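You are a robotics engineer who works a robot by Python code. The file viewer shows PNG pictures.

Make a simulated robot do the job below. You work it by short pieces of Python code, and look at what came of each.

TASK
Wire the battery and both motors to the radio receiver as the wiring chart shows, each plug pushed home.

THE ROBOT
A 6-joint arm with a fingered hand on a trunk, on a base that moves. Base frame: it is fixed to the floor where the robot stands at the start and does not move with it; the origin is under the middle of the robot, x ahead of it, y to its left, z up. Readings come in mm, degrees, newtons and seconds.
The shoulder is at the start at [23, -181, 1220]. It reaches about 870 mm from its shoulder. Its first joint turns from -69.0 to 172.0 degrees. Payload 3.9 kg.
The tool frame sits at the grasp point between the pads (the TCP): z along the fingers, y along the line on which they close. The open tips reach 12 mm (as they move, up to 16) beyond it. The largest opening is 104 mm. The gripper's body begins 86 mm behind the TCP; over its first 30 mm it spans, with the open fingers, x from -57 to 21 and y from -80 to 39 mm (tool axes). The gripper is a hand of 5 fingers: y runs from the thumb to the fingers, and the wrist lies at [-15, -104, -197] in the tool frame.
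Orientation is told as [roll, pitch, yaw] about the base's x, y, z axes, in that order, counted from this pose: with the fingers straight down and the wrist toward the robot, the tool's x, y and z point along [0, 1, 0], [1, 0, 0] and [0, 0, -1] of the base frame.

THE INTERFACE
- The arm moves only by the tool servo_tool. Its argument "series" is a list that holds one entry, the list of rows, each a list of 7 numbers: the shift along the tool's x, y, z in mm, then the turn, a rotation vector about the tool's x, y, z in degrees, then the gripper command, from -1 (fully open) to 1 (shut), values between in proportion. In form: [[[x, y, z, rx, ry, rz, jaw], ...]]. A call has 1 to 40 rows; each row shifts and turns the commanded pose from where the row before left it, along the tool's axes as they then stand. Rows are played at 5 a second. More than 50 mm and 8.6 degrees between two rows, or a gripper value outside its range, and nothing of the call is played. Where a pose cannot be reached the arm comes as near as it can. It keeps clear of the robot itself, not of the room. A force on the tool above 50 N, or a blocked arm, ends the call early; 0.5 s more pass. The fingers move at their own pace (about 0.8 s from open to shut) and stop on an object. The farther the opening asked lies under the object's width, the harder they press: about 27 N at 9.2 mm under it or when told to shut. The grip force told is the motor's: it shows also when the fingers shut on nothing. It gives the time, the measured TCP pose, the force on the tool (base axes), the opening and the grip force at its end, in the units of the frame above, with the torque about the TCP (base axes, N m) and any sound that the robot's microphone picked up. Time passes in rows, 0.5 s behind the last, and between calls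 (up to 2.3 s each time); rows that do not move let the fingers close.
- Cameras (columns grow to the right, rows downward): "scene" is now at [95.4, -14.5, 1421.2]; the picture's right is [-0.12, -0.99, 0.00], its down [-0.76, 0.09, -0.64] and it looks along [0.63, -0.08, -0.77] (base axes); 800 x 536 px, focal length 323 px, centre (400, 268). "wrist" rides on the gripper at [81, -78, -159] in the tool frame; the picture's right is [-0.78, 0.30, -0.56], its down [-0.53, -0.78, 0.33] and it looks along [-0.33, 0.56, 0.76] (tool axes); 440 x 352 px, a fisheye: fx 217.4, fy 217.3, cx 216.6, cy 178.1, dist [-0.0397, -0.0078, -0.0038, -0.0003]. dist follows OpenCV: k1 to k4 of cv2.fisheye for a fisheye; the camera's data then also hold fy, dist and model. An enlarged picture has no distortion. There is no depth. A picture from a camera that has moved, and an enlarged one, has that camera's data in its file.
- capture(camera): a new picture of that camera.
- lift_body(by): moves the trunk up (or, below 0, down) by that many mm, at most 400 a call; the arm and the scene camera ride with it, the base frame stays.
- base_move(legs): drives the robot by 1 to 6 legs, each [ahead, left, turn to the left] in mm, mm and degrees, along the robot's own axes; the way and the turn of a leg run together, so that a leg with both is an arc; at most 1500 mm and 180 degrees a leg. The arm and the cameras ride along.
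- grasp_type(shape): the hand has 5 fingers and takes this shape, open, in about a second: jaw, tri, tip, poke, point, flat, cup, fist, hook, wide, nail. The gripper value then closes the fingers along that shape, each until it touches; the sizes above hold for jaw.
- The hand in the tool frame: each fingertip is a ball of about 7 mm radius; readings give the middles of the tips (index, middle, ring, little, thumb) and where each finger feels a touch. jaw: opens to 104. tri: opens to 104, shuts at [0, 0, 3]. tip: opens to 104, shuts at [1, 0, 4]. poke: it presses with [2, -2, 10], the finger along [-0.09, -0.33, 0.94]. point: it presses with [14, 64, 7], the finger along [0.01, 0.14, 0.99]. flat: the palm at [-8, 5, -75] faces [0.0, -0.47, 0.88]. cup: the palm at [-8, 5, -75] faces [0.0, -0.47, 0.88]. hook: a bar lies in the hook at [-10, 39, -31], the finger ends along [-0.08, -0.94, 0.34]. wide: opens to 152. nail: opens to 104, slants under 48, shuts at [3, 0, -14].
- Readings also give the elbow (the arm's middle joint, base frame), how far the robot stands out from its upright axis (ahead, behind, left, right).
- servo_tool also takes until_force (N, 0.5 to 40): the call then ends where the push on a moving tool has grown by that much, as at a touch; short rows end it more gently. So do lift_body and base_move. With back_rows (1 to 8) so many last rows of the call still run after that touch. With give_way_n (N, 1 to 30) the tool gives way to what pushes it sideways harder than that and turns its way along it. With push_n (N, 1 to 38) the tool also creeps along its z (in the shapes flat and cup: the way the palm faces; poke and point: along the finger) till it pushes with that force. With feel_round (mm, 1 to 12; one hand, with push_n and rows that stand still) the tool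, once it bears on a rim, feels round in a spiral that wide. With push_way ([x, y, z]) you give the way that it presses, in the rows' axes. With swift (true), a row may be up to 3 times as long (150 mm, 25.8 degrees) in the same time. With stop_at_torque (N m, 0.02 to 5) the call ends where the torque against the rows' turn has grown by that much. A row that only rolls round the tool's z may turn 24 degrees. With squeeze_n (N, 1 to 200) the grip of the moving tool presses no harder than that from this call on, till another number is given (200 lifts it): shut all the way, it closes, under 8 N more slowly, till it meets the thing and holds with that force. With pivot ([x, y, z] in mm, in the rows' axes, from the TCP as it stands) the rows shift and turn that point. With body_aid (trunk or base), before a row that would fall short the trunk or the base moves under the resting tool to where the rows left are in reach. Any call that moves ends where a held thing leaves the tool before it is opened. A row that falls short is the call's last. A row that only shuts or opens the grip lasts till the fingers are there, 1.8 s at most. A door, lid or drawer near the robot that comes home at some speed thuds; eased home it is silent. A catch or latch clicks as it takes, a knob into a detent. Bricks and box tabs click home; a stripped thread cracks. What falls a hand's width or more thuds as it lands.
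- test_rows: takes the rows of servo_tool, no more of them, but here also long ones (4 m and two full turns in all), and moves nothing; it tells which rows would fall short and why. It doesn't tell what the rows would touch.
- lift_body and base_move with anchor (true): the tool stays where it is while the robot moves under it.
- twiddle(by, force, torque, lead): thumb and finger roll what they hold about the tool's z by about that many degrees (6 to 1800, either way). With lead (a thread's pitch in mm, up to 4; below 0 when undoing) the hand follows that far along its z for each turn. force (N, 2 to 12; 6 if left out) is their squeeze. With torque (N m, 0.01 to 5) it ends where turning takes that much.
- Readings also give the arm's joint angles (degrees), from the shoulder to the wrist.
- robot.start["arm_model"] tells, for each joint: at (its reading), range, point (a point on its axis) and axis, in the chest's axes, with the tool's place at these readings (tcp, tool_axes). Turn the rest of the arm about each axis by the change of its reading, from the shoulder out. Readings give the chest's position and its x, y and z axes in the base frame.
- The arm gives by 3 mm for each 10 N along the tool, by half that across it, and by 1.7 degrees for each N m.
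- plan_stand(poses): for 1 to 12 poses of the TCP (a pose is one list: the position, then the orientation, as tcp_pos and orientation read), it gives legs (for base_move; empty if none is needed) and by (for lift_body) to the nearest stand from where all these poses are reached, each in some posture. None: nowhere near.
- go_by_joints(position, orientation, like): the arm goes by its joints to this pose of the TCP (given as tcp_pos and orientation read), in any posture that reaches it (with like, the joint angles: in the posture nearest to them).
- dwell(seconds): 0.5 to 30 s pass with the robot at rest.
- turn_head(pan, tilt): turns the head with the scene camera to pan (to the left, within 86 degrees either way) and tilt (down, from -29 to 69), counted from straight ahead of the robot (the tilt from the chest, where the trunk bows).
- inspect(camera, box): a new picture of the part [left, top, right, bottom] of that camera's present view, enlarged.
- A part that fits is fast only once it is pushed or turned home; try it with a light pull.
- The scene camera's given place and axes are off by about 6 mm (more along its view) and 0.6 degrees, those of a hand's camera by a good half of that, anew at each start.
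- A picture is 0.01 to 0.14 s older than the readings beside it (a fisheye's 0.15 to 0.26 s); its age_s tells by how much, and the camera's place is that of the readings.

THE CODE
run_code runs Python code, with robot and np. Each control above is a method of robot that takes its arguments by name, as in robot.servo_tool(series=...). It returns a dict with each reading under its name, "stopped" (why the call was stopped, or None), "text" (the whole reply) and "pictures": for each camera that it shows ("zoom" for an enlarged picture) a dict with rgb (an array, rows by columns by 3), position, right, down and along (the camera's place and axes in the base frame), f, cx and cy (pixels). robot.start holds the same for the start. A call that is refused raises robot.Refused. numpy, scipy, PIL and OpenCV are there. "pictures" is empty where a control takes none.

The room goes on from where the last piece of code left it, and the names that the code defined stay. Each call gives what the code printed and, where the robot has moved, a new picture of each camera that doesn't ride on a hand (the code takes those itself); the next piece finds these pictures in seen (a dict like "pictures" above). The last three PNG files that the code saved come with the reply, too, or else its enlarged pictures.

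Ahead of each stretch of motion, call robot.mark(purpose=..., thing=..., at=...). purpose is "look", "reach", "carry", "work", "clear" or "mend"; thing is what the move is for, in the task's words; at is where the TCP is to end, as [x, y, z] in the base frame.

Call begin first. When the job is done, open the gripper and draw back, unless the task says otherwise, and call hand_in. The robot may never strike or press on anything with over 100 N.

Request:
begin()

```text
The code runs in /workdir/runs/start0.
t: 0.0
tcp_pos: [383.4, -231.7, 938.3]
orientation: [0.1, 0.0, 0.0]
contact_force: [-0.4, -0.5, -0.2]
torque: [-0.01, -0.01, -0.02]
width: 103.6
grasp_force: 0.1
shape: jaw
fingertips: [[5.6, 57.7, 2.6], [-11.1, 58.9, 4.2], [-28.0, 59.9, -0.2], [-43.7, 57.1, -19.3], [-0.6, -58.3, 2.2]]
joint angles: [9.3, 50.6, 0.0, 132.4, -138.3, 89.7, -148.7]
elbow: [77.2, -436.7, 1014.9]
trunk travel left (down, up): [-325.0, 132.0]
robot x, y, heading: [-1.1, 1.1, 0.1]
stands out: [461.0, 284.0, 284.0, 521.0]
chest position: [-17.8, -3.8, 1220.2]
chest axes: [[0.9989, 0.0002, -0.0478], [0.0, 1.0, 0.0032], [0.0478, -0.0032, 0.9989]]
head pan, tilt: [-6.9, 47.6]
at 0 s; pictures: scene
```

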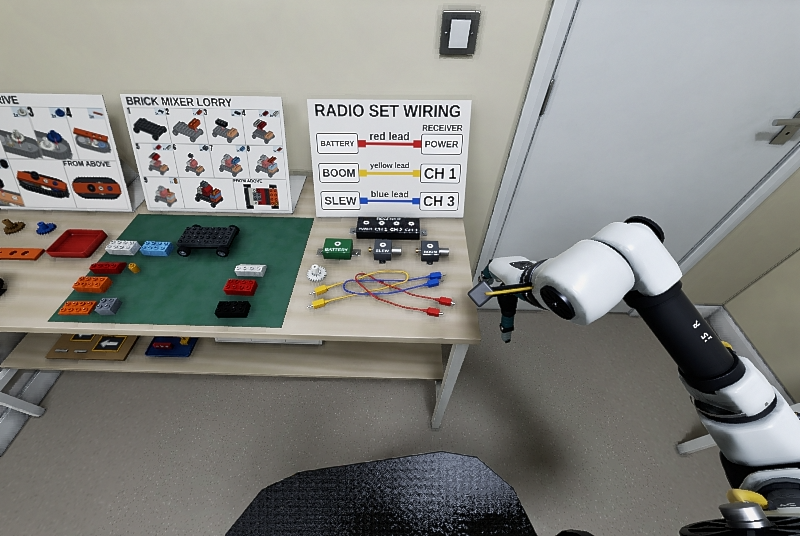

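```python
print(robot.start.keys())
for k,v in robot.start.items():
    if k not in('pictures','text'): print(k,v)
p=robot.start['pictures']['scene']
print({k:v for k,v in p.items() if k!='rgb'})
r=robot.inspect(camera='scene',box=[295,200,475,330])
print(r['text'])
r2=robot.inspect(camera='scene',box=[295,90,475,225])
```

```text
dict_keys(['stopped', 'text', 't', 'tcp_pos', 'orientation', 'contact_force', 'torque', 'width', 'grasp_force', 'shape', 'fingertips', 'joint angles', 'elbow', 'trunk travel left (down, up)', 'robot x, y, heading', 'stands out', 'chest position', 'chest axes', 'head pan, tilt', 'pictures', 'arm_model'])
stopped None
t 0.0
tcp_pos [383.4, -231.7, 938.3]
orientation [0.1, 0.0, 0.0]
contact_force [-0.4, -0.5, -0.2]
torque [-0.01, -0.01, -0.02]
width 103.6
grasp_force 0.1
shape jaw
fingertips [[5.6, 57.7, 2.6], [-11.1, 58.9, 4.2], [-28.0, 59.9, -0.2], [-43.7, 57.1, -19.3], [-0.6, -58.3, 2.2]]
joint angles [9.3, 50.6, 0.0, 132.4, -138.3, 89.7, -148.7]
elbow [77.2, -436.7, 1014.9]
trunk travel left (down, up) [-325.0, 132.0]
robot x, y, heading [-1.1, 1.1, 0.1]
stands out [461.0, 284.0, 284.0, 521.0]
chest position [-17.8, -3.8, 1220.2]
chest axes [[0.9989, 0.0002, -0.0478], [0.0, 1.0, 0.0032], [0.0478, -0.0032, 0.9989]]
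head pan, tilt [-6.9, 47.6]
arm_model {'at': [9.27, 50.61, 0.0, 132.36, -138.3, 89.71, -148.69], 'range': [[-66.0, 170.0], [-23.0, 147.0], [0.0, 0.0], [2.0, 144.0], [-164.0, 164.0], [-115.0, 115.0], [-172.0, 172.0]], 'point': [[39.4, -107.7, 1.4], [39.4, -177.4, 1.6], [49.6, -254.3, -60.3], [102.8, -433.8, -200.0], [188.9, -400.3, -158.2], [300.3, -240.0, -67.8], [335.5, -240.2, -110.0]], 'axis': [[-0.0002, -1.0, 0.0032], [-0.9869, -0.0004, -0.1615], [0.0, 0.0, 0.0], [-0.1249, -0.6321, 0.7647], [0.6602, 0.5224, 0.5397], [-0.3994, 0.8527, -0.3368], [0.6394, -0.0042, -0.7689]], 'slides': [False, False, False, False, False, False, False], 'tcp': [414.1, -226.0, -259.8], 'tool_axes': [[0.0003, 1.0, -0.0052], [0.9989, -0.0001, 0.0479], [0.0479, -0.0053, -0.9988]]}
{'position': array([  95.4,  -14.5, 1421.2]), 'right': array([-0.1202, -0.9927,  0.0026]), 'down': array([-0.7645,  0.0909, -0.6382]), 'along': array([ 0.6334, -0.0787, -0.7698]), 'f': 322.8, 'cx': 400.0, 'cy': 268.0, 'age_s': 0.041}
4.12 times; it has an f, cx and cy of its own
at 0 s; pictures: 002_zoom.png, 003_zoom.png
```

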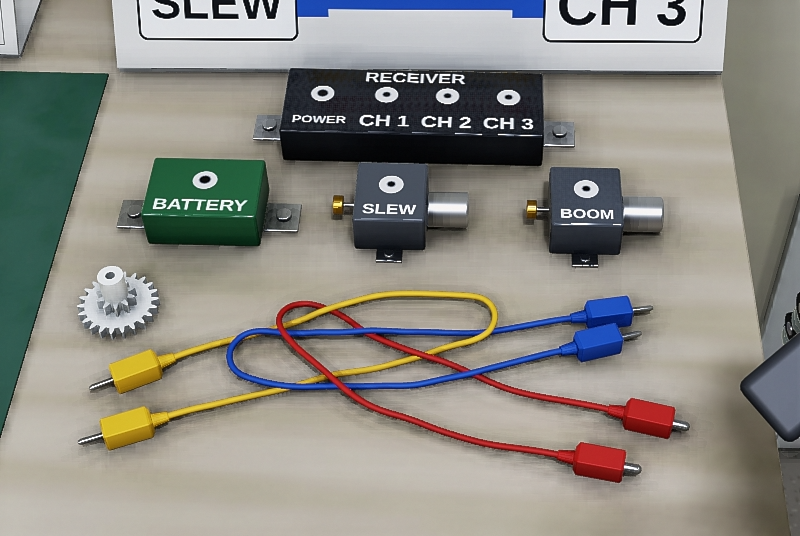

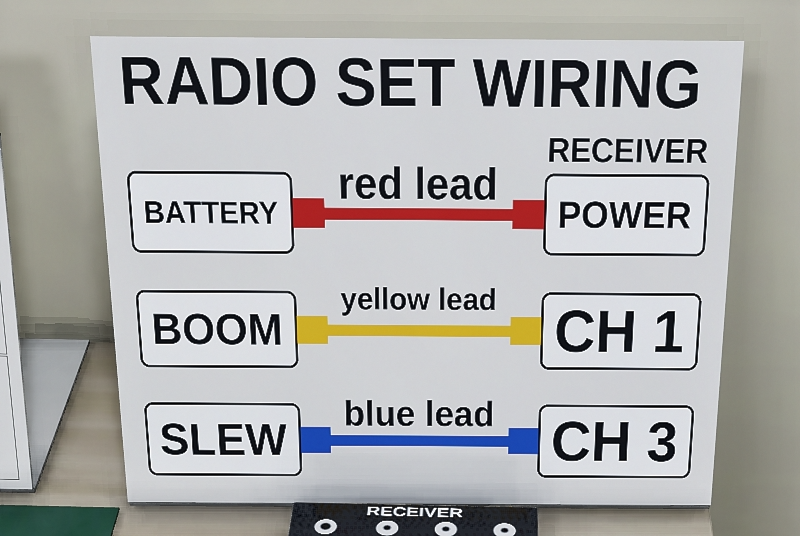

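```python
from PIL import Image
import cv2
def save(p,name,scale=1):
    im=Image.fromarray(np.asarray(p['rgb']).astype(np.uint8))
    if scale!=1: im=im.resize((int(im.width*scale),int(im.height*scale)),Image.LANCZOS)
    im.save(name)
Z={}
Z['a']=robot.inspect(camera='scene',box=[300,250,390,320])['pictures']['zoom']
Z['b']=robot.inspect(camera='scene',box=[375,255,470,325])['pictures']['zoom']
w=robot.capture(camera='wrist')
print(w['text'])
W0=w['pictures']['wrist']
print({k:v for k,v in W0.items() if k!='rgb'})
print({k:v for k,v in Z['a'].items() if k!='rgb'})
save(Z['a'],'a.png');save(Z['b'],'b.png');save(W0,'w.png',2)
```

```text
taken
{'position': array([ 307.2, -150. , 1097.1]), 'right': array([ 0.2969, -0.7757,  0.5569]), 'down': array([-0.7764, -0.5356, -0.3322]), 'along': array([ 0.5559, -0.3337, -0.7613]), 'f': 217.4, 'cx': 216.6, 'cy': 178.1, 'fy': 217.3, 'dist': array([-0.0397, -0.0078, -0.0038, -0.0003]), 'model': 'fisheye', 'age_s': 0.189}
{'position': array([  95.4,  -14.5, 1421.2]), 'right': array([-0.1202, -0.9927,  0.0026]), 'down': array([-0.7645,  0.0909, -0.6382]), 'along': array([ 0.6334, -0.0787, -0.7698]), 'f': 2471.6, 'cx': 821.1, 'cy': 137.8, 'age_s': 0.041}
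at 0 s; pictures: a.png, b.png, w.png
```

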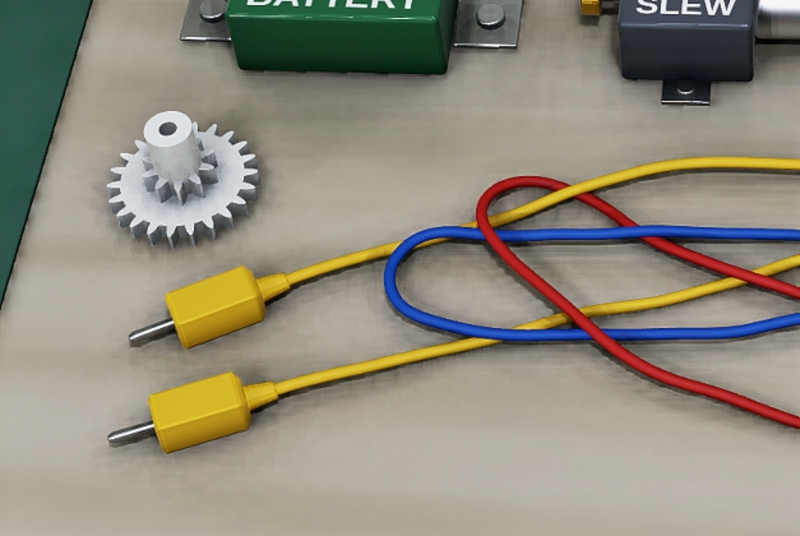

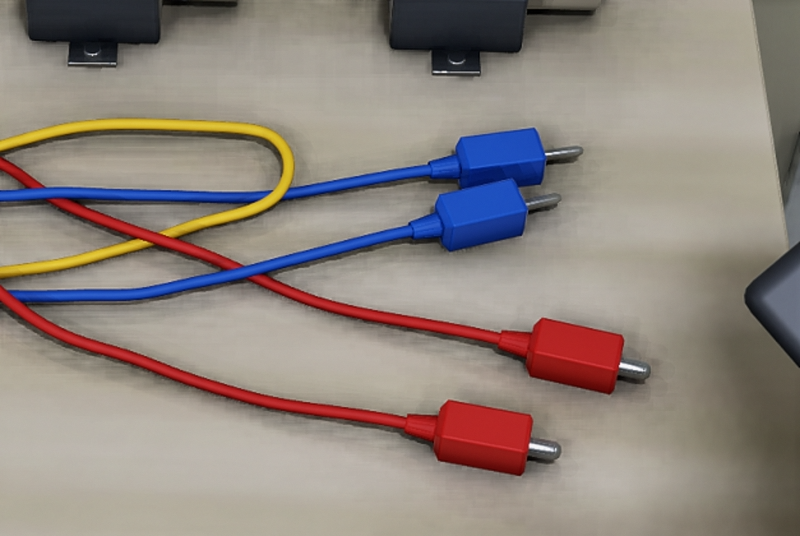

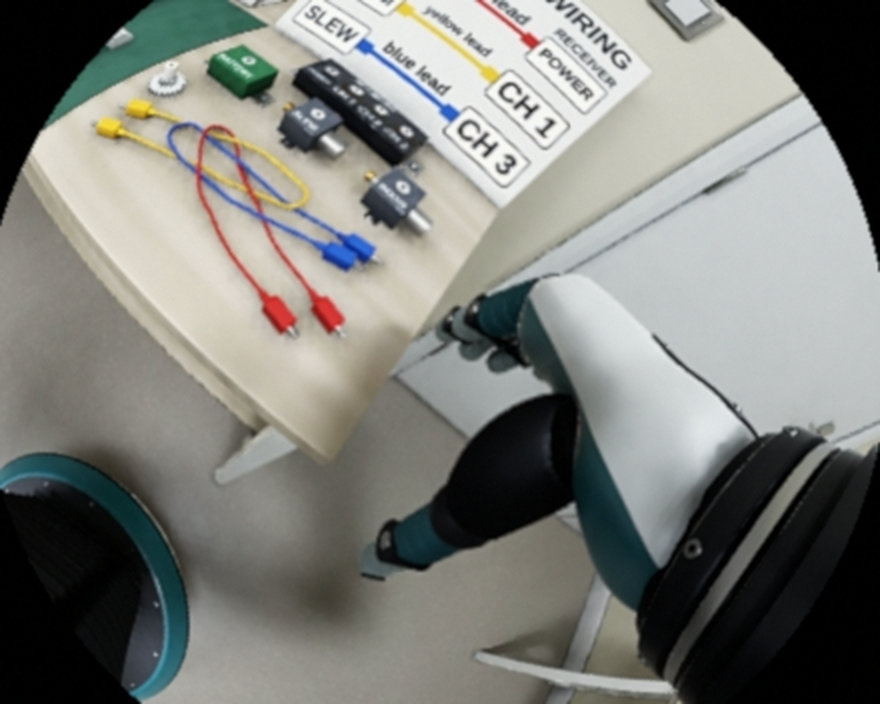

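```python
Z['c']=robot.inspect(camera='scene',box=[345,208,435,268])['pictures']['zoom']
Z['w1']=robot.inspect(camera='wrist',box=[90,10,230,125])['pictures']['zoom']
Z['w2']=robot.inspect(camera='wrist',box=[100,90,210,180])['pictures']['zoom']
for k in ['c','w1','w2']:
    save(Z[k],k+'.png'); print({a:v for a,v in Z[k].items() if a!='rgb'},Z[k]['rgb'].shape)
```

```text
{'position': array([  95.4,  -14.5, 1421.2]), 'right': array([-0.1202, -0.9927,  0.0026]), 'down': array([-0.7645,  0.0909, -0.6382]), 'along': array([ 0.6334, -0.0787, -0.7698]), 'f': 2869.2, 'cx': 488.9, 'cy': 534.7, 'age_s': 0.041} (536, 800, 3)
{'position': array([ 307.2, -150. , 1097.1]), 'right': array([ 0.2969, -0.7757,  0.5569]), 'down': array([-0.7764, -0.5356, -0.3322]), 'along': array([ 0.5559, -0.3337, -0.7613]), 'f': 410.6, 'cx': 406.3, 'cy': 541.1, 'age_s': 0.189} (440, 440, 3)
{'position': array([ 307.2, -150. , 1097.1]), 'right': array([ 0.2969, -0.7757,  0.5569]), 'down': array([-0.7764, -0.5356, -0.3322]), 'along': array([ 0.5559, -0.3337, -0.7613]), 'f': 705.6, 'cx': 461.4, 'cy': 391.0, 'age_s': 0.189} (440, 440, 3)
at 0 s; pictures: c.png, w1.png, w2.png
```

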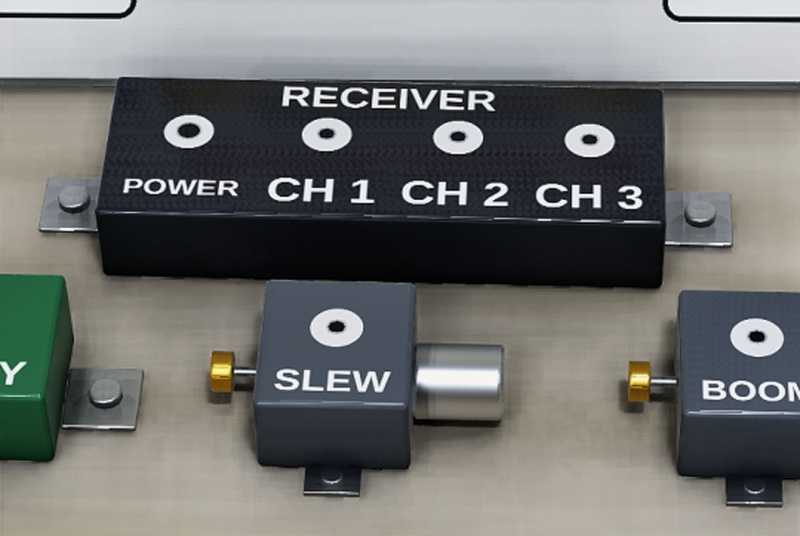

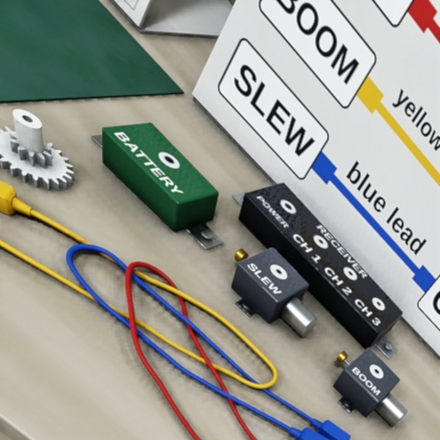

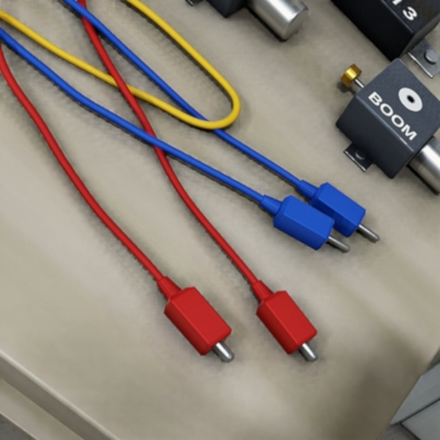

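```python
def ray(p,u,v):
    if p.get('model')=='fisheye':
        K=np.array([[p['f'],0,p['cx']],[0,p['fy'],p['cy']],[0,0,1]])
        xy=cv2.fisheye.undistortPoints(np.array([[[u,v]]],float),K,np.array(p['dist']))[0,0]
        x,y=xy
    else:
        x=(u-p['cx'])/p['f'];y=(v-p['cy'])/p['f']
    d=x*np.array(p['right'])+y*np.array(p['down'])+np.array(p['along'])
    return np.array(p['position'],float),d/np.linalg.norm(d)
def tri(*obs):
    A=np.zeros((3,3));b=np.zeros(3);rs=[ray(*o) for o in obs]
    for o,d in rs:
        M=np.eye(3)-np.outer(d,d);A+=M;b+=M@o
    x=np.linalg.solve(A,b)
    return x.round(1),[round(float(np.linalg.norm(np.cross(x-o,d))),1) for o,d in rs]
def onz(p,u,v,z):
    o,d=ray(p,u,v);return (o+d*(z-o[2])/d[2]).round(1)
def proj(p,X):
    q=np.array(X,float)-np.array(p['position'])
    c=np.array([q@p['right'],q@p['down'],q@p['along']])
    if p.get('model')=='fisheye':
        K=np.array([[p['f'],0,p['cx']],[0,p['fy'],p['cy']],[0,0,1]])
        return cv2.fisheye.projectPoints(c.reshape(1,1,3),np.zeros(3),np.zeros(3),K,np.array(p['dist']))[0][0,0]
    return np.array([p['cx']+p['f']*c[0]/c[2],p['cy']+p['f']*c[1]/c[2]])
Z['d']=robot.inspect(camera='scene',box=[310,228,400,288])['pictures']['zoom']
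Z['e']=robot.inspect(camera='scene',box=[390,228,480,288])['pictures']['zoom']
print('power',tri((Z['c'],189,131),(Z['w1'],288,206)))
print('ch1',tri((Z['c'],326.5,133.5),(Z['w1'],320,241.5)))
print('ch2',tri((Z['c'],458,136.5),(Z['w1'],350,274)))
print('ch3',tri((Z['c'],590,139.5),(Z['w1'],378.5,305)))
print('slew',tri((Z['c'],336.5,327),(Z['w1'],279,271.5)))
print('boom',tri((Z['c'],757,337),(Z['w1'],376.5,371),(Z['w2'],411,98)))
print('gear',tri((Z['a'],168,128),(Z['w1'],27,118)))
print('red near tip',tri((Z['b'],560,452),(Z['w2'],231,359)))
print('red far tip',tri((Z['b'],650,372),(Z['w2'],313,359)))
print('blue near tip',tri((Z['b'],560,199),(Z['w2'],348,250)))
print('blue far tip',tri((Z['b'],582,151),(Z['w2'],378,240)))
print('red near boot',tri((Z['b'],406,423),(Z['w2'],162,280)))
print('red far boot',tri((Z['b'],501,340),(Z['w2'],256,283)))
print('blue near boot',tri((Z['b'],413,230),(Z['w2'],263,201)))
print('blue far boot',tri((Z['b'],430,170),(Z['w2'],299,185)))
save(Z['d'],'d.png');save(Z['e'],'e.png')
```

```text
power (array([770.6,  -7.7, 818.3]), [6.5, 6.5])
ch1 (array([764.9, -50.1, 817.3]), [6.2, 6.2])
ch2 (array([759.5, -91.2, 816.4]), [6.5, 6.5])
ch3 (array([ 753. , -132.4,  816.3]), [6.7, 6.7])
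slew (array([686.4, -45.2, 812.6]), [5.7, 5.7])
boom (array([ 663.9, -170. ,  817.4]), [8.4, 4.0, 4.4])
gear (array([625.8, 129. , 817.3]), [3.9, 3.9])
red near tip (array([ 495.4, -171.3,  743.7]), [0.1, 0.1])
red far tip (array([ 539.7, -214.5,  716.3]), [0.5, 0.5])
blue near tip (array([ 590.3, -191.7,  756.5]), [4.4, 4.4])
blue far tip (array([ 602.2, -201.9,  766.6]), [5.1, 5.1])
red near boot (array([ 502.9, -121.7,  760.2]), [0.9, 0.9])
red far boot (array([ 539.1, -160.1,  749.1]), [2.3, 2.3])
blue near boot (array([ 577.7, -137.4,  763.2]), [3.4, 3.4])
blue far boot (array([ 600. , -147.6,  766.7]), [4.2, 4.2])
at 0 s; pictures: d.png, e.png
```

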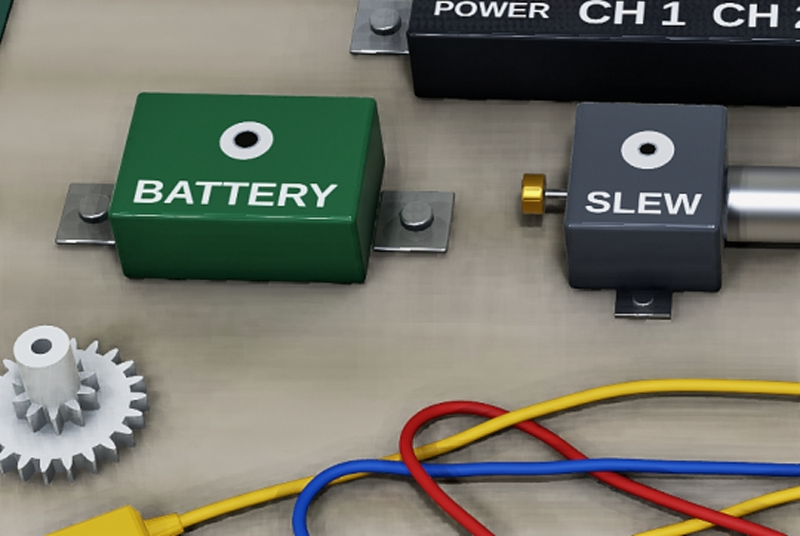

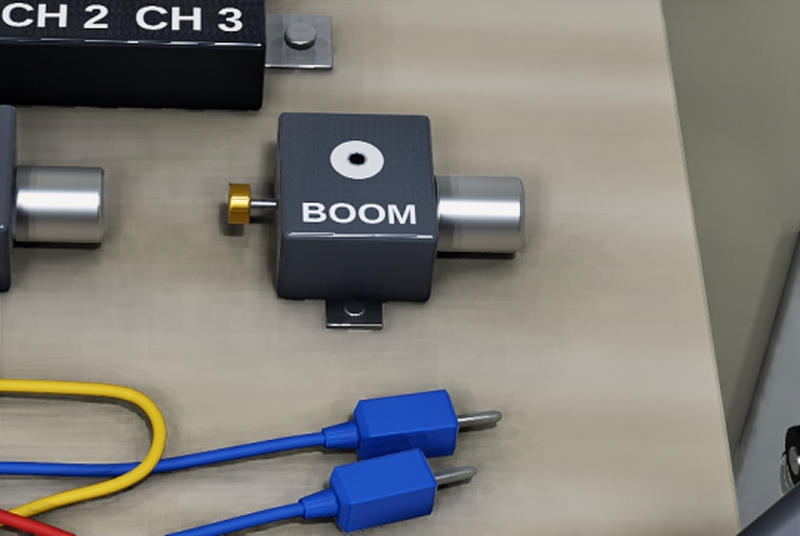

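```python
from scipy.spatial.transform import Rotation as Rot
from scipy.optimize import least_squares
R0=np.array([[0,1,0],[1,0,0],[0,0,-1]],float)
def o2R(o): return Rot.from_euler('xyz',o,degrees=True).as_matrix()@R0
def R2o(R): return Rot.from_matrix(R@R0.T).as_euler('xyz',degrees=True)
AM=robot.start['arm_model']
A_at=np.array(AM['at']);A_p=np.array(AM['point']);A_ax=np.array(AM['axis']);A_rng=np.array(AM['range'])
JI=[0,1,3,4,5,6]
def rodr(a,t):
    a=a/np.linalg.norm(a);K=np.array([[0,-a[2],a[1]],[a[2],0,-a[0]],[-a[1],a[0],0]])
    return np.eye(3)+np.sin(t)*K+(1-np.cos(t))*K@K
def fk(q,chest,full=False):
    cp,cR=chest
    R=cR.copy();t=cp.copy();pts=[]
    for i in JI:
        Ri=rodr(A_ax[i],np.radians(q[i]-A_at[i]))
        pts.append(R@A_p[i]+t)
        t=t+R@(A_p[i]-Ri@A_p[i]);R=R@Ri
    P=R@np.array(AM['tcp'])+t;RR=R@np.array(AM['tool_axes']).T
    return (P,RR,pts) if full else (P,RR)
def chest_of(r): return np.array(r['chest position'],float),np.array(r['chest axes'],float).T
C0=chest_of(robot.start)
print(fk(A_at,C0,True))
def ik(P,R,chest,q0,lim=True):
    def res(x):
        q=np.zeros(7);q[JI]=x
        p,r=fk(q,chest)
        return np.r_[p-P,200*Rot.from_matrix(r@R.T).as_rotvec()]
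    lo,hi=A_rng[JI,0],A_rng[JI,1]
    x0=np.clip(np.array(q0,float)[JI],lo+.1,hi-.1)
    s=least_squares(res,x0,bounds=(lo,hi) if lim else (-np.inf,np.inf),max_nfev=60)
    q=np.zeros(7);q[JI]=s.x
    return q,np.linalg.norm(s.fun)
def ik_all(P,R,chest,n=14,seed=0):
    rg=np.random.default_rng(seed);out=[]
    for k in range(n):
        q0=np.array([30,40,0,90,0,0,0.]);q0[4:]=rg.uniform(A_rng[4:,0],A_rng[4:,1])
        q,e=ik(P,R,chest,q0)
        if e<1 and not any(np.abs(q-o).max()<2 for o in out): out.append(q)
    return out
S0=robot.start['pictures']['scene']
zt=770
for n,(u,v) in dict(tab_fr=(480,339),tab_fl=(0,326),tab_br=(463,218),chart_l=(316,217),chart_r=(463,218)).items(): print(n,onz(S0,u,v,zt))
for n,(u,v) in dict(base=(440,452),base2=(330,467),leg=(436,428)).items(): print(n,onz(S0,u,v,0),onz(S0,u,v,200),onz(S0,u,v,300))
for n,(k,a,b) in dict(rn=('b',(406,423),(560,452)),rf=('b',(501,340),(650,372)),bn=('b',(413,230),(560,199)),bf=('b',(430,170),(582,151)),yn=('a',(276,389),(108,439)),yf=('a',(287,282),(129,339))).items():
    A=onz(Z[k],*a,zt+9);B=onz(Z[k],*b,zt+9);d=B-A
    print(n,A,B,np.linalg.norm(d).round(1),np.degrees(np.arctan2(d[1],d[0])).round(1))
```

```text
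(array([ 383.42605, -228.88582,  940.1686 ]), array([[ 5.11100000e-05,  1.00009083e+00,  1.04670000e-04],
       [ 1.00001670e+00, -5.35000000e-05, -2.09426000e-03],
       [-2.00862000e-03,  9.95700000e-05, -1.00000790e+00]]), [array([  21.62358, -111.4966 , 1219.3705 ]), array([  21.63314, -181.19724, 1219.34724]), array([  75.32692, -436.93944, 1014.118  ]), array([ 163.33025, -403.55598, 1051.86364]), array([ 278.92883, -243.52298, 1137.35224]), array([ 312.07295, -243.5809 , 1093.51546])])
tab_fr [ 407.2 -232.7  770. ]
tab_fl [568.6 842.1 770. ]
tab_br [ 802.9 -292.8  770. ]
chart_l [859.2 146.2 770. ]
chart_r [ 802.9 -292.8  770. ]
base [ 324.6 -202.5    0. ] [ 292.3 -176.   200. ] [ 276.2 -162.8  300. ]
base2 [325.2 220.7   0. ] [292.8 187.6 200. ] [276.7 171.1 300. ]
leg [ 410.9 -203.4    0. ] [ 366.5 -176.8  200. ] [ 344.3 -163.6  300. ]
rn [ 490.3 -118.7  779. ] [ 474.7 -163.2  779. ] 47.2 -109.3
rf [ 516.8 -153.2  779. ] [ 499.6 -196.7  779. ] 46.8 -111.6
bn [ 562.3 -133.1  779. ] [ 569.1 -182.9  779. ] 50.3 -82.2
bf [ 585.9 -142.8  779. ] [ 587.9 -194.3  779. ] 51.5 -87.8
yn [543.1 100.4 779. ] [530.6 151.1 779. ] 52.2 103.8
yf [584.3  97.7 779. ] [567.7 146.9 779. ] 51.9 108.6
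at 0 s; pictures: none, as the robot has not moved
```

```python
Z['h']=robot.inspect(camera='scene',box=[450,235,620,350])['pictures']['zoom']
Z['u']=robot.inspect(camera='scene',box=[200,300,560,536])['pictures']['zoom']
Z['ch']=robot.inspect(camera='scene',box=[270,150,400,237])['pictures']['zoom']
save(Z['h'],'h.png');save(Z['u'],'u.png');save(Z['ch'],'ch.png')
```

```text
at 0 s; pictures: h.png, u.png, ch.png
```

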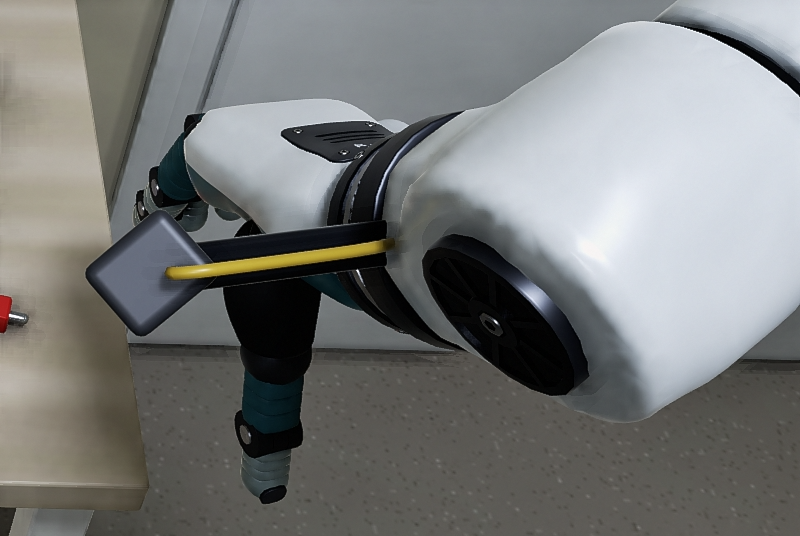

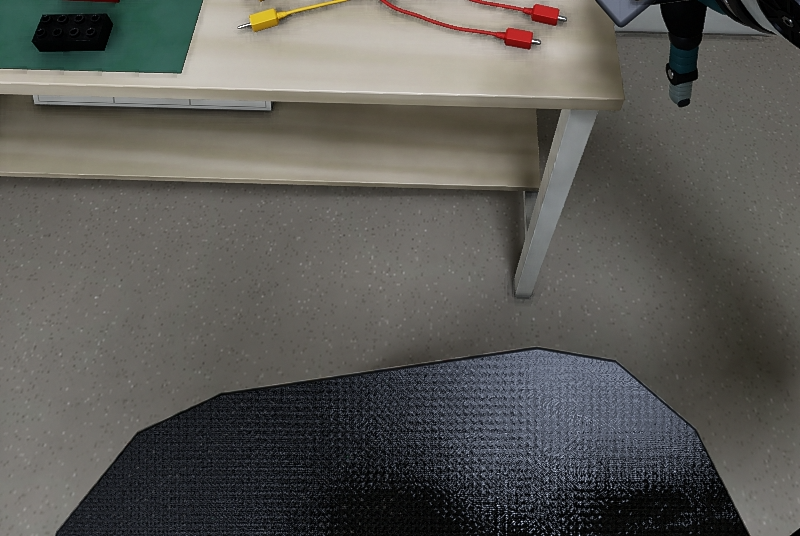

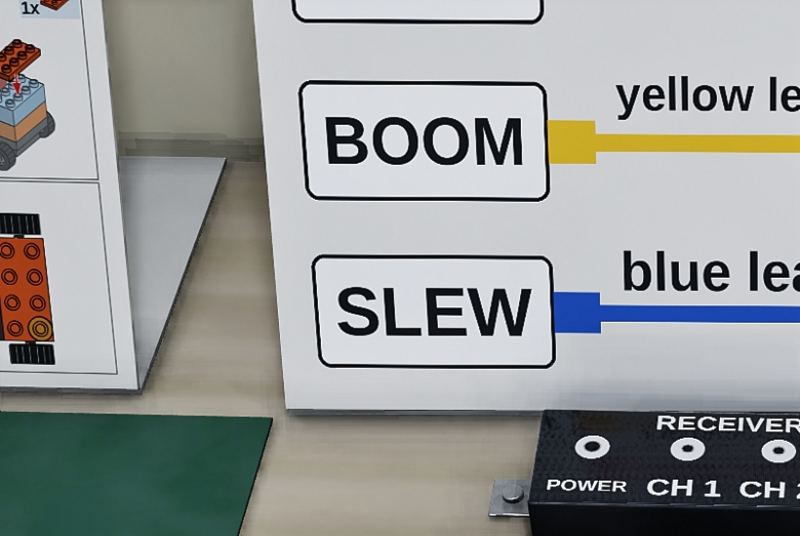

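```python
np.set_printoptions(precision=1,suppress=True,linewidth=160)
UP=np.array([0,0,1.])
def hv(deg): return np.array([np.cos(np.radians(deg)),np.sin(np.radians(deg)),0])
def Rpick(az,th,s):
    # s=-1: pin toward tool -x ; s=+1: pin toward tool +x
    a=hv(az);t=np.radians(th)
    z=np.cos(t)*a-np.sin(t)*UP; x=s*(np.sin(t)*a+np.cos(t)*UP)
    return np.c_[x,np.cross(z,x),z]
def Rins(hd,th,s):
    h=hv(hd);t=np.radians(th)
    z=-np.cos(t)*UP+np.sin(t)*h; x=-s*(np.sin(t)*UP+np.cos(t)*h)
    return np.c_[x,np.cross(z,x),z]
plugs=dict(rn=([482,-141,783],-109),rf=([508,-175,783],-112),bn=([566,-158,783],-82),bf=([587,-168,783],-88),yn=([537,124,783],104),yf=([576,121,783],109))
socks=dict(power=[770,-8,835],ch1=[765,-50,835],ch3=[753,-132,835],slew=[686,-45,835],boom=[664,-170,835],bat=[705,65,835])
def stand(dx,dy,hd,dz):
    Rz=Rot.from_euler('z',hd,degrees=True).as_matrix()
    return Rz@C0[0]+np.array([dx,dy,dz]),Rz@C0[1]
ch=stand(110,0,0,-50)
for n,(P,az) in plugs.items():
    for s in(-1,1):
        for th in ((45,) if s<0 else (45,65)):
            print(n,s,th,[q[JI].round(0) for q in ik_all(np.array(P),Rpick(az,th,s),ch,8)])
for n in('power','boom','bat'):
    for s in(-1,1):
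        for hd in(-60,-30,0,30,60,90,120):
            print(n,s,hd,[q[JI].round(0) for q in ik_all(np.array(socks[n]),Rins(hd,45,s),ch,8)])
```

```text
rn -1 45 []
rn 1 45 []
rn 1 65 []
rf -1 45 []
rf 1 45 []
rf 1 65 []
bn -1 45 []
bn 1 45 []
bn 1 65 []
bf -1 45 []
bf 1 45 []
bf 1 65 []
yn -1 45 []
yn 1 45 []
yn 1 65 []
yf -1 45 []
yf 1 45 [array([  15.,  -13.,   84., -143.,   70.,  172.])]
yf 1 65 []
power -1 -60 []
power -1 -30 []
power -1 0 []
power -1 30 [array([  28.,  -20.,   86.,  143.,   58., -101.])]
power -1 60 [array([ 30., -22.,  79., -11., -52.,  48.])]
power -1 90 [array([ 40.,  -9.,  71.,  28., -65.,  17.])]
power -1 120 []
power 1 -60 []
power 1 -30 []
power 1 0 [array([  37.,  -16.,   79.,   22.,  -71., -101.]), array([  38.,   -3.,   66., -141.,   63.,   69.])]
power 1 30 [array([  51.,   -6.,   59.,   48.,  -87., -126.]), array([  53.,    2.,   36., -123.,   78.,   35.])]
power 1 60 []
power 1 90 []
power 1 120 []
boom -1 -60 []
boom -1 -30 []
boom -1 0 [array([ 13., -16., 112., 129.,  76., -86.])]
boom -1 30 [array([ 10., -18., 106., -31., -58.,  71.])]
boom -1 60 [array([ 12.,   1., 111.,  13., -66.,  47.]), array([  13.,   25.,  101., -146.,   55., -131.])]
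boom -1 90 [array([ 21.,  17., 100.,  52., -73.,  22.])]
boom -1 120 [array([ 39.,  17.,  73.,  69., -92.,  -8.]), array([  42.,   22.,   48., -108.,   87.,  149.])]
boom 1 -60 []
boom 1 -30 [array([ 14., -11., 113.,   6., -71., -78.]), array([  15.,   15.,  105., -152.,   62.,  109.])]
boom 1 0 [array([ 18.,  10., 110.,  46., -80., -93.]), array([  20.,   23.,   90., -117.,   68.,   72.])]
boom 1 30 [array([  30.,   18.,   93.,   72.,  -96., -117.]), array([  32.,   22.,   68., -105.,   91.,   41.])]
boom 1 60 [array([  52.,   19.,   36., -118.,  114.,    9.])]
boom 1 90 []
boom 1 120 []
bat -1 -60 []
bat -1 -30 []
bat -1 0 []
bat -1 30 []
bat -1 60 []
bat -1 90 [array([ 29., -22.,  85.,  14., -69.,  18.]), array([  30.,   -6.,   75., -147.,   61., -169.])]
bat -1 120 [array([ 46., -12.,  62.,  42., -82.,  -5.]), array([  48.,   -3.,   42., -127.,   73.,  158.])]
bat 1 -60 []
bat 1 -30 []
bat 1 0 [array([  27.,  -14.,   82., -154.,   67.,   74.])]
bat 1 30 [array([  38.,  -18.,   79.,   36.,  -91., -119.]), array([  39.,   -6.,   62., -132.,   82.,   47.])]
bat 1 60 [array([  59.,  -12.,   43.,   50., -102., -145.]), array([  64.,   -4.,   16., -128.,   93.,   13.])]
bat 1 90 []
bat 1 120 []
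at 0 s; pictures: none, as the robot has not moved
```

```python
AXn=A_ax.copy()
for i in JI: AXn[i]/=np.linalg.norm(AXn[i])
TA=np.array(AM['tool_axes']).T
u_,_,vt_=np.linalg.svd(TA);TA=u_@vt_
def skew(a): return np.array([[0,-a[2],a[1]],[a[2],0,-a[0]],[-a[1],a[0],0]])
def fkv(Q):
    # Q (N,6) deg, chest frame
    N=len(Q);R=np.tile(np.eye(3),(N,1,1));t=np.zeros((N,3));ax=[];pt=[]
    for k,i in enumerate(JI):
        K=skew(AXn[i]);th=np.radians(Q[:,k]-A_at[i])[:,None,None]
        Ri=np.eye(3)+np.sin(th)*K+(1-np.cos(th))*(K@K)
        ax.append(R@AXn[i]);pt.append(R@A_p[i]+t)
        t=t+np.einsum('nij,nj->ni',R,A_p[i]-Ri@A_p[i]);R=R@Ri
    return R@np.array(AM['tcp'])+t,R@TA,np.stack(ax,1),np.stack(pt,1)
LO,HI=A_rng[JI,0],A_rng[JI,1]
def ikv(P,R,Q0,it=40,clip=True):
    Q=np.array(Q0,float).copy()
    for _ in range(it):
        p,r,ax,pt=fkv(Q)
        e=np.c_[P-p,250*Rot.from_matrix(R@r.transpose(0,2,1)).as_rotvec()]
        J=np.concatenate([np.cross(ax,p[:,None]-pt),250*ax],2).transpose(0,2,1)
        dq=np.linalg.solve(J.transpose(0,2,1)@J+100*np.eye(6),(J.transpose(0,2,1)@e[:,:,None]))[:,:,0]
        dq=np.degrees(dq);m=np.abs(dq).max(1,keepdims=True);dq*=np.minimum(1,25/np.maximum(m,1e-9))
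        Q+=dq
        if clip: Q=np.clip(Q,LO,HI)
    p,r,_,_=fkv(Q)
    e=np.c_[P-p,250*Rot.from_matrix(R@r.transpose(0,2,1)).as_rotvec()]
    return Q,np.linalg.norm(e,axis=1)
def margin(Q): return np.minimum(Q-LO,HI-Q).min(-1)
SEEDS=np.array([[20,30,90,a,b,c] for a,b in((-120,70),(130,70),(30,-70)) for c in(-120,0,120)],float)
def solve_many(poses,chests):
    # returns Q[c,p,seed,6], ok
    Ps=[];Rs=[]
    for cp,cR in chests:
        for P,R in poses:
            Ps.append(cR.T@(np.array(P,float)-cp));Rs.append(cR.T@R)
    Ps=np.repeat(np.array(Ps),len(SEEDS),0);Rs=np.repeat(np.array(Rs),len(SEEDS),0)
    Q0=np.tile(SEEDS,(len(Ps)//len(SEEDS),1))
    Q,e=ikv(Ps,Rs,Q0,30)
    sh=(len(chests),len(poses),len(SEEDS))
    return Q.reshape(sh+(6,)),(e<1.5).reshape(sh)
import time
t0=time.time()
nT=hv(-8.5);lT=hv(81.5)
for (f,l,hd,dz) in [(100,250,0,0),(100,350,-8,0),(0,300,0,0),(100,200,20,0),(100,300,0,-100),(100,300,0,80)]:
    d=f*nT+l*lT
    names=[];poses=[]
    for n in('rn','bf','yn'):
        P,az=plugs[n]
        for s in(-1,1): names.append((n,s));poses.append((P,Rpick(az,45,s)))
    Q,ok=solve_many(poses,[stand(d[0],d[1],hd,dz)])
    print('stand',f,l,hd,dz)
    for j,n in enumerate(names):
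        print('  ',n,[tuple(int(x) for x in q) for q in np.unique(Q[0,j][ok[0,j]].round(0),axis=0)])
print(time.time()-t0)
```

```text
stand 100 250 0 0
   ('rn', -1) [(-9, 23, 122, 151, 88, -172), (-8, -1, 106, -51, -70, 10)]
   ('rn', 1) []
   ('bf', -1) [(1, 9, 98, -33, -57, -6)]
   ('bf', 1) [(43, 2, 34, -39, -113, -170)]
   ('yn', -1) []
   ('yn', 1) [(-3, 13, 112, 57, -71, 6), (-1, 22, 90, -106, 61, 165)]
stand 100 350 -8 0
   ('rn', -1) [(-4, 10, 101, -39, -66, 7), (-4, 34, 113, 163, 78, -172)]
   ('rn', 1) []
   ('bf', -1) [(7, 15, 90, -21, -50, -13)]
   ('bf', 1) [(53, 12, 30, 137, 106, -8)]
   ('yn', -1) []
   ('yn', 1) [(3, 22, 104, 71, -74, -2), (6, 26, 79, -98, 70, 155)]
stand 0 300 0 0
   ('rn', -1) [(8, 10, 88, -42, -69, 11)]
   ('rn', 1) []
   ('bf', -1) [(18, 15, 75, -27, -49, -6)]
   ('bf', 1) []
   ('yn', -1) []
   ('yn', 1) [(15, 19, 90, 67, -71, -1), (17, 24, 65, -101, 66, 155)]
stand 100 200 20 0
   ('rn', -1) [(-22, 41, 128, 161, 106, -144), (-21, 11, 115, -46, -87, 29)]
   ('rn', 1) []
   ('bf', -1) [(-18, 26, 109, -30, -71, 22)]
   ('bf', 1) []
   ('yn', -1) []
   ('yn', 1) [(-22, 30, 122, 54, -43, 26)]
stand 100 300 0 -100
   ('rn', -1) [(-5, 13, 122, -37, -88, 1)]
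   ('rn', 1) []
   ('bf', -1) [(2, 23, 112, -17, -73, -10)]
   ('bf', 1) []
   ('yn', -1) []
   ('yn', 1) [(-59, 143, 126, 104, 41, 40), (-3, 35, 125, 70, -66, 23)]
stand 100 300 0 80
   ('rn', -1) [(-11, 26, 106, 152, 74, -162), (-10, 8, 91, -49, -61, 25)]
   ('rn', 1) [(34, 8, 34, -21, -115, -152)]
   ('bf', -1) [(0, 15, 80, -36, -41, 8)]
   ('bf', 1) []
   ('yn', -1) []
   ('yn', 1) [(-2, 19, 96, 69, -62, -9), (0, 22, 71, -95, 58, 145)]
0.30759429931640625
at 0 s; pictures: none, as the robot has not moved
```

```python
SEEDS=np.array([[20,20,90,a,-65,c] for a in(-30,50) for c in(-90,30)],float)
groups={}
for n in('rn','rf','bn','bf'): groups[n]=[(plugs[n][0],Rpick(plugs[n][1],45,-1))]
for n in('yn','yf'): groups[n]=[(plugs[n][0],Rpick(plugs[n][1],55,1))]
hds={}
for n,s,th,hh in(('power',-1,45,(30,45,60,75)),('ch3',-1,45,(30,45,60,75)),('ch1',1,55,(-45,-30,-15,0,15)),('boom',1,55,(-45,-30,-15,0,15,30)),('slew',-1,45,(15,30,45)),('bat',-1,45,(15,30,45))):
    groups[n]=[(socks[n],Rins(h,th,s)) for h in hh];hds[n]=hh
poses=[p for g in groups.values() for p in g];gid=np.array([i for i,g in enumerate(groups.values()) for p in g])
cands=[(f,l,hd,dz) for f in(60,120) for l in(200,300,400,500) for hd in(-30,-15,0,15) for dz in(-100,-50,0)]
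chests=[stand(*(f*nT+l*lT)[:2],hd,dz) for f,l,hd,dz in cands]
Q,ok=solve_many(poses,chests)
M=np.where(ok&(Q[...,4]<-10),np.minimum(margin(Q),Q[...,2]-20),-1).max(-1)
G=np.stack([M[:,gid==i].max(1) for i in range(len(groups))],1)
print(list(groups))
for i in np.argsort(-G.min(1))[:14]: print(cands[i],G[i].round(0))
```

```text
['rn', 'rf', 'bn', 'bf', 'yn', 'yf', 'power', 'ch3', 'ch1', 'boom', 'slew', 'bat']
(60, 400, 0, 0) [47. 49. 54. 54. 40. 43. 47. 40. 52. 61. 56. 42.]
(120, 500, 0, 0) [36. 47. 43. 54. 42. 51. 57. 42. 62. 58. 56. 44.]
(60, 400, 0, -50) [38. 41. 45. 52. 33. 42. 50. 49. 54. 60. 50. 43.]
(120, 400, 0, 0) [37. 45. 44. 49. 29. 39. 57. 58. 58. 55. 45. 38.]
(60, 400, 0, -100) [31. 33. 38. 45. 27. 38. 55. 55. 56. 55. 44. 38.]
(60, 300, 15, 0) [32. 32. 41. 46. 27. 36. 60. 61. 56. 38. 44. 41.]
(60, 200, 15, 0) [31. 29. 39. 43. 27. 36. 53. 62. 59. 42. 40. 27.]
(120, 500, -15, -50) [45. 53. 53. 52. 37. 27. 43. 33. 48. 56. 56. 41.]
(60, 500, 0, -50) [46. 53. 58. 60. 45. 44. 52. 27. 53. 52. 61. 49.]
(60, 300, 0, -50) [34. 36. 39. 41. 28. 34. 45. 52. 48. 54. 43. 25.]
(60, 300, 0, 0) [33. 37. 41. 39. 35. 39. 40. 48. 46. 54. 44. 25.]
(120, 500, -15, -100) [38. 46. 46. 53. 36. 25. 44. 41. 49. 62. 54. 41.]
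(120, 300, 0, 0) [33. 38. 38. 41. 24. 33. 47. 58. 50. 48. 38. 24.]
(120, 400, -15, 0) [34. 36. 40. 37. 33. 28. 35. 39. 41. 58. 42. 23.]
at 0 s; pictures: none, as the robot has not moved
```

```python
LOG=[]
def show(r):
    for k in('stopped','t','tcp_pos','orientation','contact_force','torque','width','grasp_force','joint angles'):
        print(k,r.get(k),end=' | ')
    print()
    extra={k:v for k,v in r.items() if k not in robot.start and k not in('pictures',)}
    if extra: print(extra)
Z['s0']=S0;Z['w0']=W0
robot.mark(purpose='reach',thing='red lead',at=[533,108,938])
r=robot.base_move(legs=[[150,340,0]]);print(r['text'])
r=robot.turn_head(pan=-42,tilt=48);show(r)
r=robot.grasp_type(shape='tip');print(r['text'])
cur=r
```

```text
t: 3.1
tcp_pos: [530.9, 113.1, 938.7]
orientation: [0.2, 0.0, -0.7]
contact_force: [-0.5, 0.5, -0.6]
torque: [-0.02, 0.02, 0.01]
width: 103.6
grasp_force: 0.0
shape: jaw
fingertips: [[5.6, 57.7, 2.6], [-11.1, 58.9, 4.2], [-28.0, 59.9, -0.2], [-43.7, 57.1, -19.3], [-0.6, -58.3, 2.2]]
joint angles: [9.3, 50.7, 0.0, 132.3, -138.2, 89.6, -148.6]
elbow: [224.0, -90.4, 1014.8]
trunk travel left (down, up): [-325.0, 132.0]
robot x, y, heading: [153.1, 348.0, -0.8]
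stands out: [461.0, 287.0, 284.0, 522.0]
chest position: [131.8, 344.4, 1219.8]
chest axes: [[0.9988, -0.0113, -0.0477], [0.0115, 0.9999, 0.0034], [0.0477, -0.0039, 0.9989]]
head pan, tilt: [-6.9, 47.6]
stopped None | t 4.5 | tcp_pos [530.8, 113.2, 938.7] | orientation [0.1, 0.0, -0.7] | contact_force [-0.3, -0.1, 0.0] | torque [-0.01, 0.02, 0.03] | width 103.6 | grasp_force 0.0 | joint angles [9.3, 50.7, 0.0, 132.3, -138.2, 89.6, -148.6] | 
t: 5.4
tcp_pos: [530.7, 113.3, 938.7]
orientation: [0.1, 0.0, -0.7]
contact_force: [0.1, -1.0, 0.2]
torque: [0.02, -0.02, -0.02]
width: 103.4
grasp_force: 0.1
shape: tip
fingertips: [[1.0, 58.0, 3.0], [-8.3, -2.6, -43.8], [-24.7, -7.6, -50.3], [-37.2, -9.3, -56.0], [-0.6, -58.3, 2.2]]
joint angles: [9.3, 50.7, 0.0, 132.3, -138.2, 89.6, -148.6]
elbow: [220.4, -89.5, 1016.0]
trunk travel left (down, up): [-325.0, 132.0]
robot x, y, heading: [153.1, 347.9, -0.8]
stands out: [452.0, 287.0, 284.0, 521.0]
chest position: [131.9, 344.5, 1219.8]
chest axes: [[0.9988, -0.0114, -0.0478], [0.0115, 0.9999, 0.0032], [0.0477, -0.0038, 0.9989]]
head pan, tilt: [-42.0, 48.0]
at 5 s; pictures: scene
```

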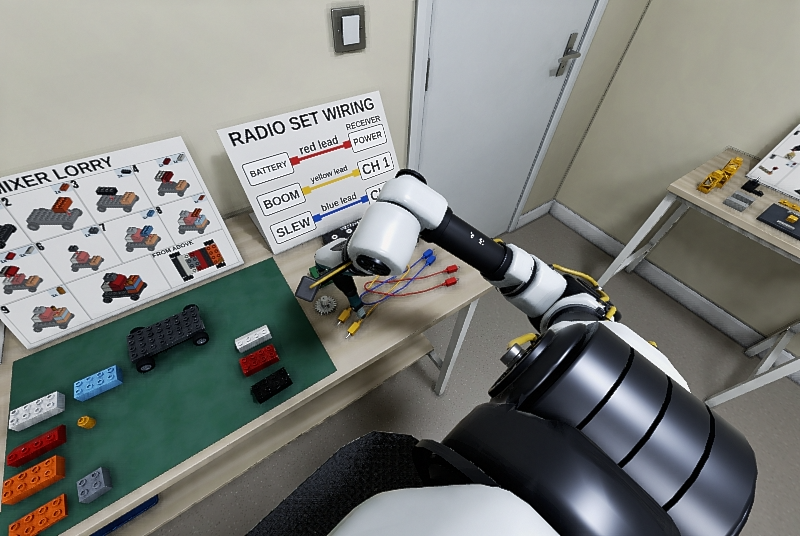

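```python
Z['s1']=seen['scene']
Z['w3']=robot.capture(camera='wrist')['pictures']['wrist']
Z['f']=robot.inspect(camera='scene',box=[385,235,485,302])['pictures']['zoom']
Z['g']=robot.inspect(camera='scene',box=[290,255,410,340])['pictures']['zoom']
save(Z['f'],'f.png');save(Z['g'],'g.png');save(Z['w3'],'w.png',2)
```

```text
at 5 s; pictures: f.png, g.png, w.png
```

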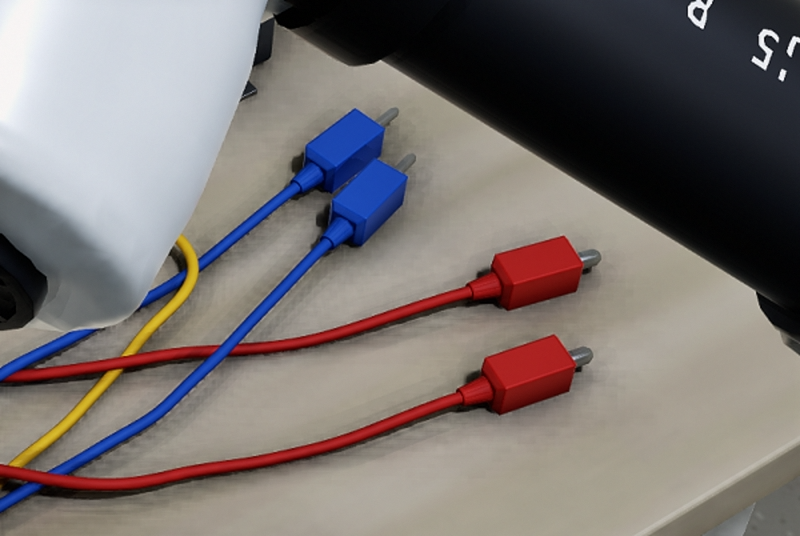

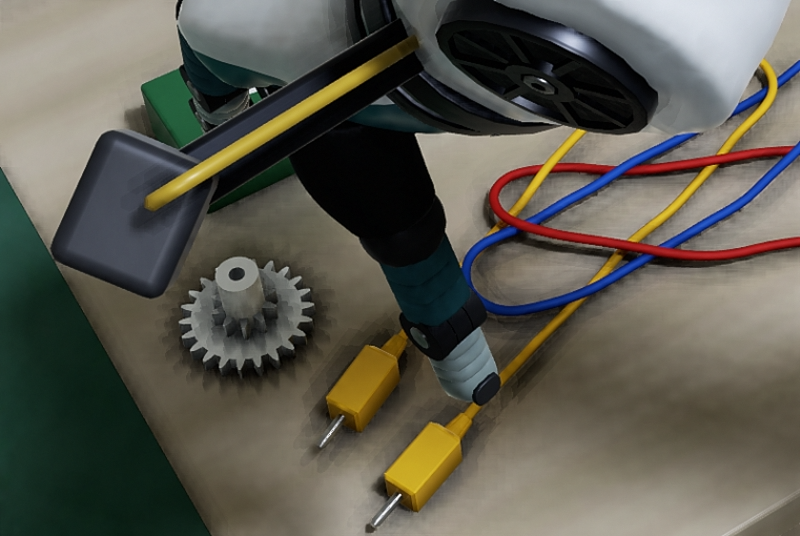

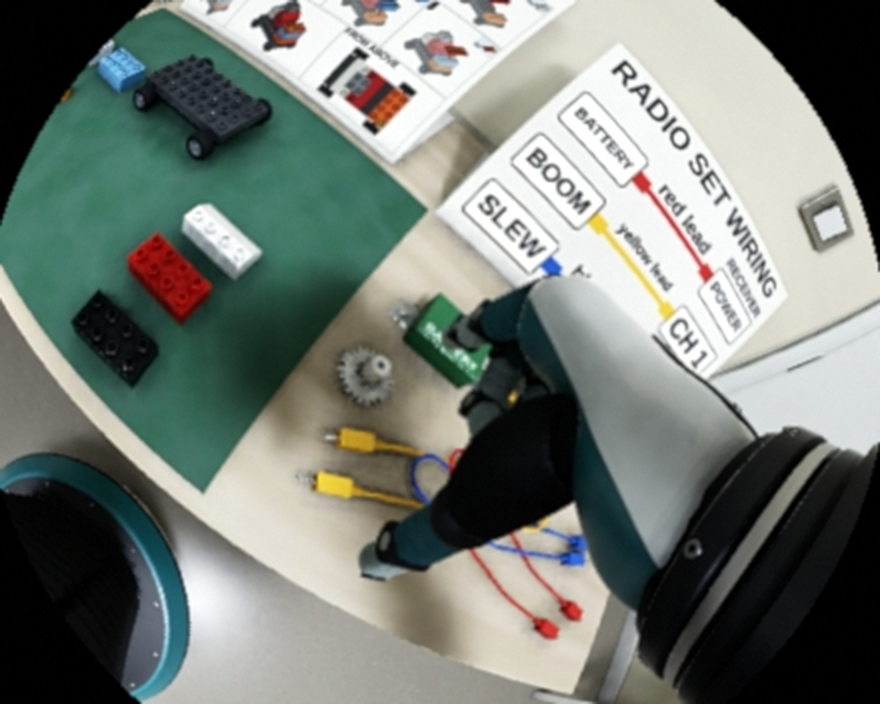

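```python
Z['w4']=robot.inspect(camera='wrist',box=[135,160,245,270])['pictures']['zoom']
Z['w5']=robot.inspect(camera='wrist',box=[230,250,310,330])['pictures']['zoom']
Z['w6']=robot.inspect(camera='wrist',box=[185,15,355,185])['pictures']['zoom']
for k in('w4','w5','w6'): save(Z[k],k+'.png',2)
```

```text
at 5 s; pictures: w4.png, w5.png, w6.png
```

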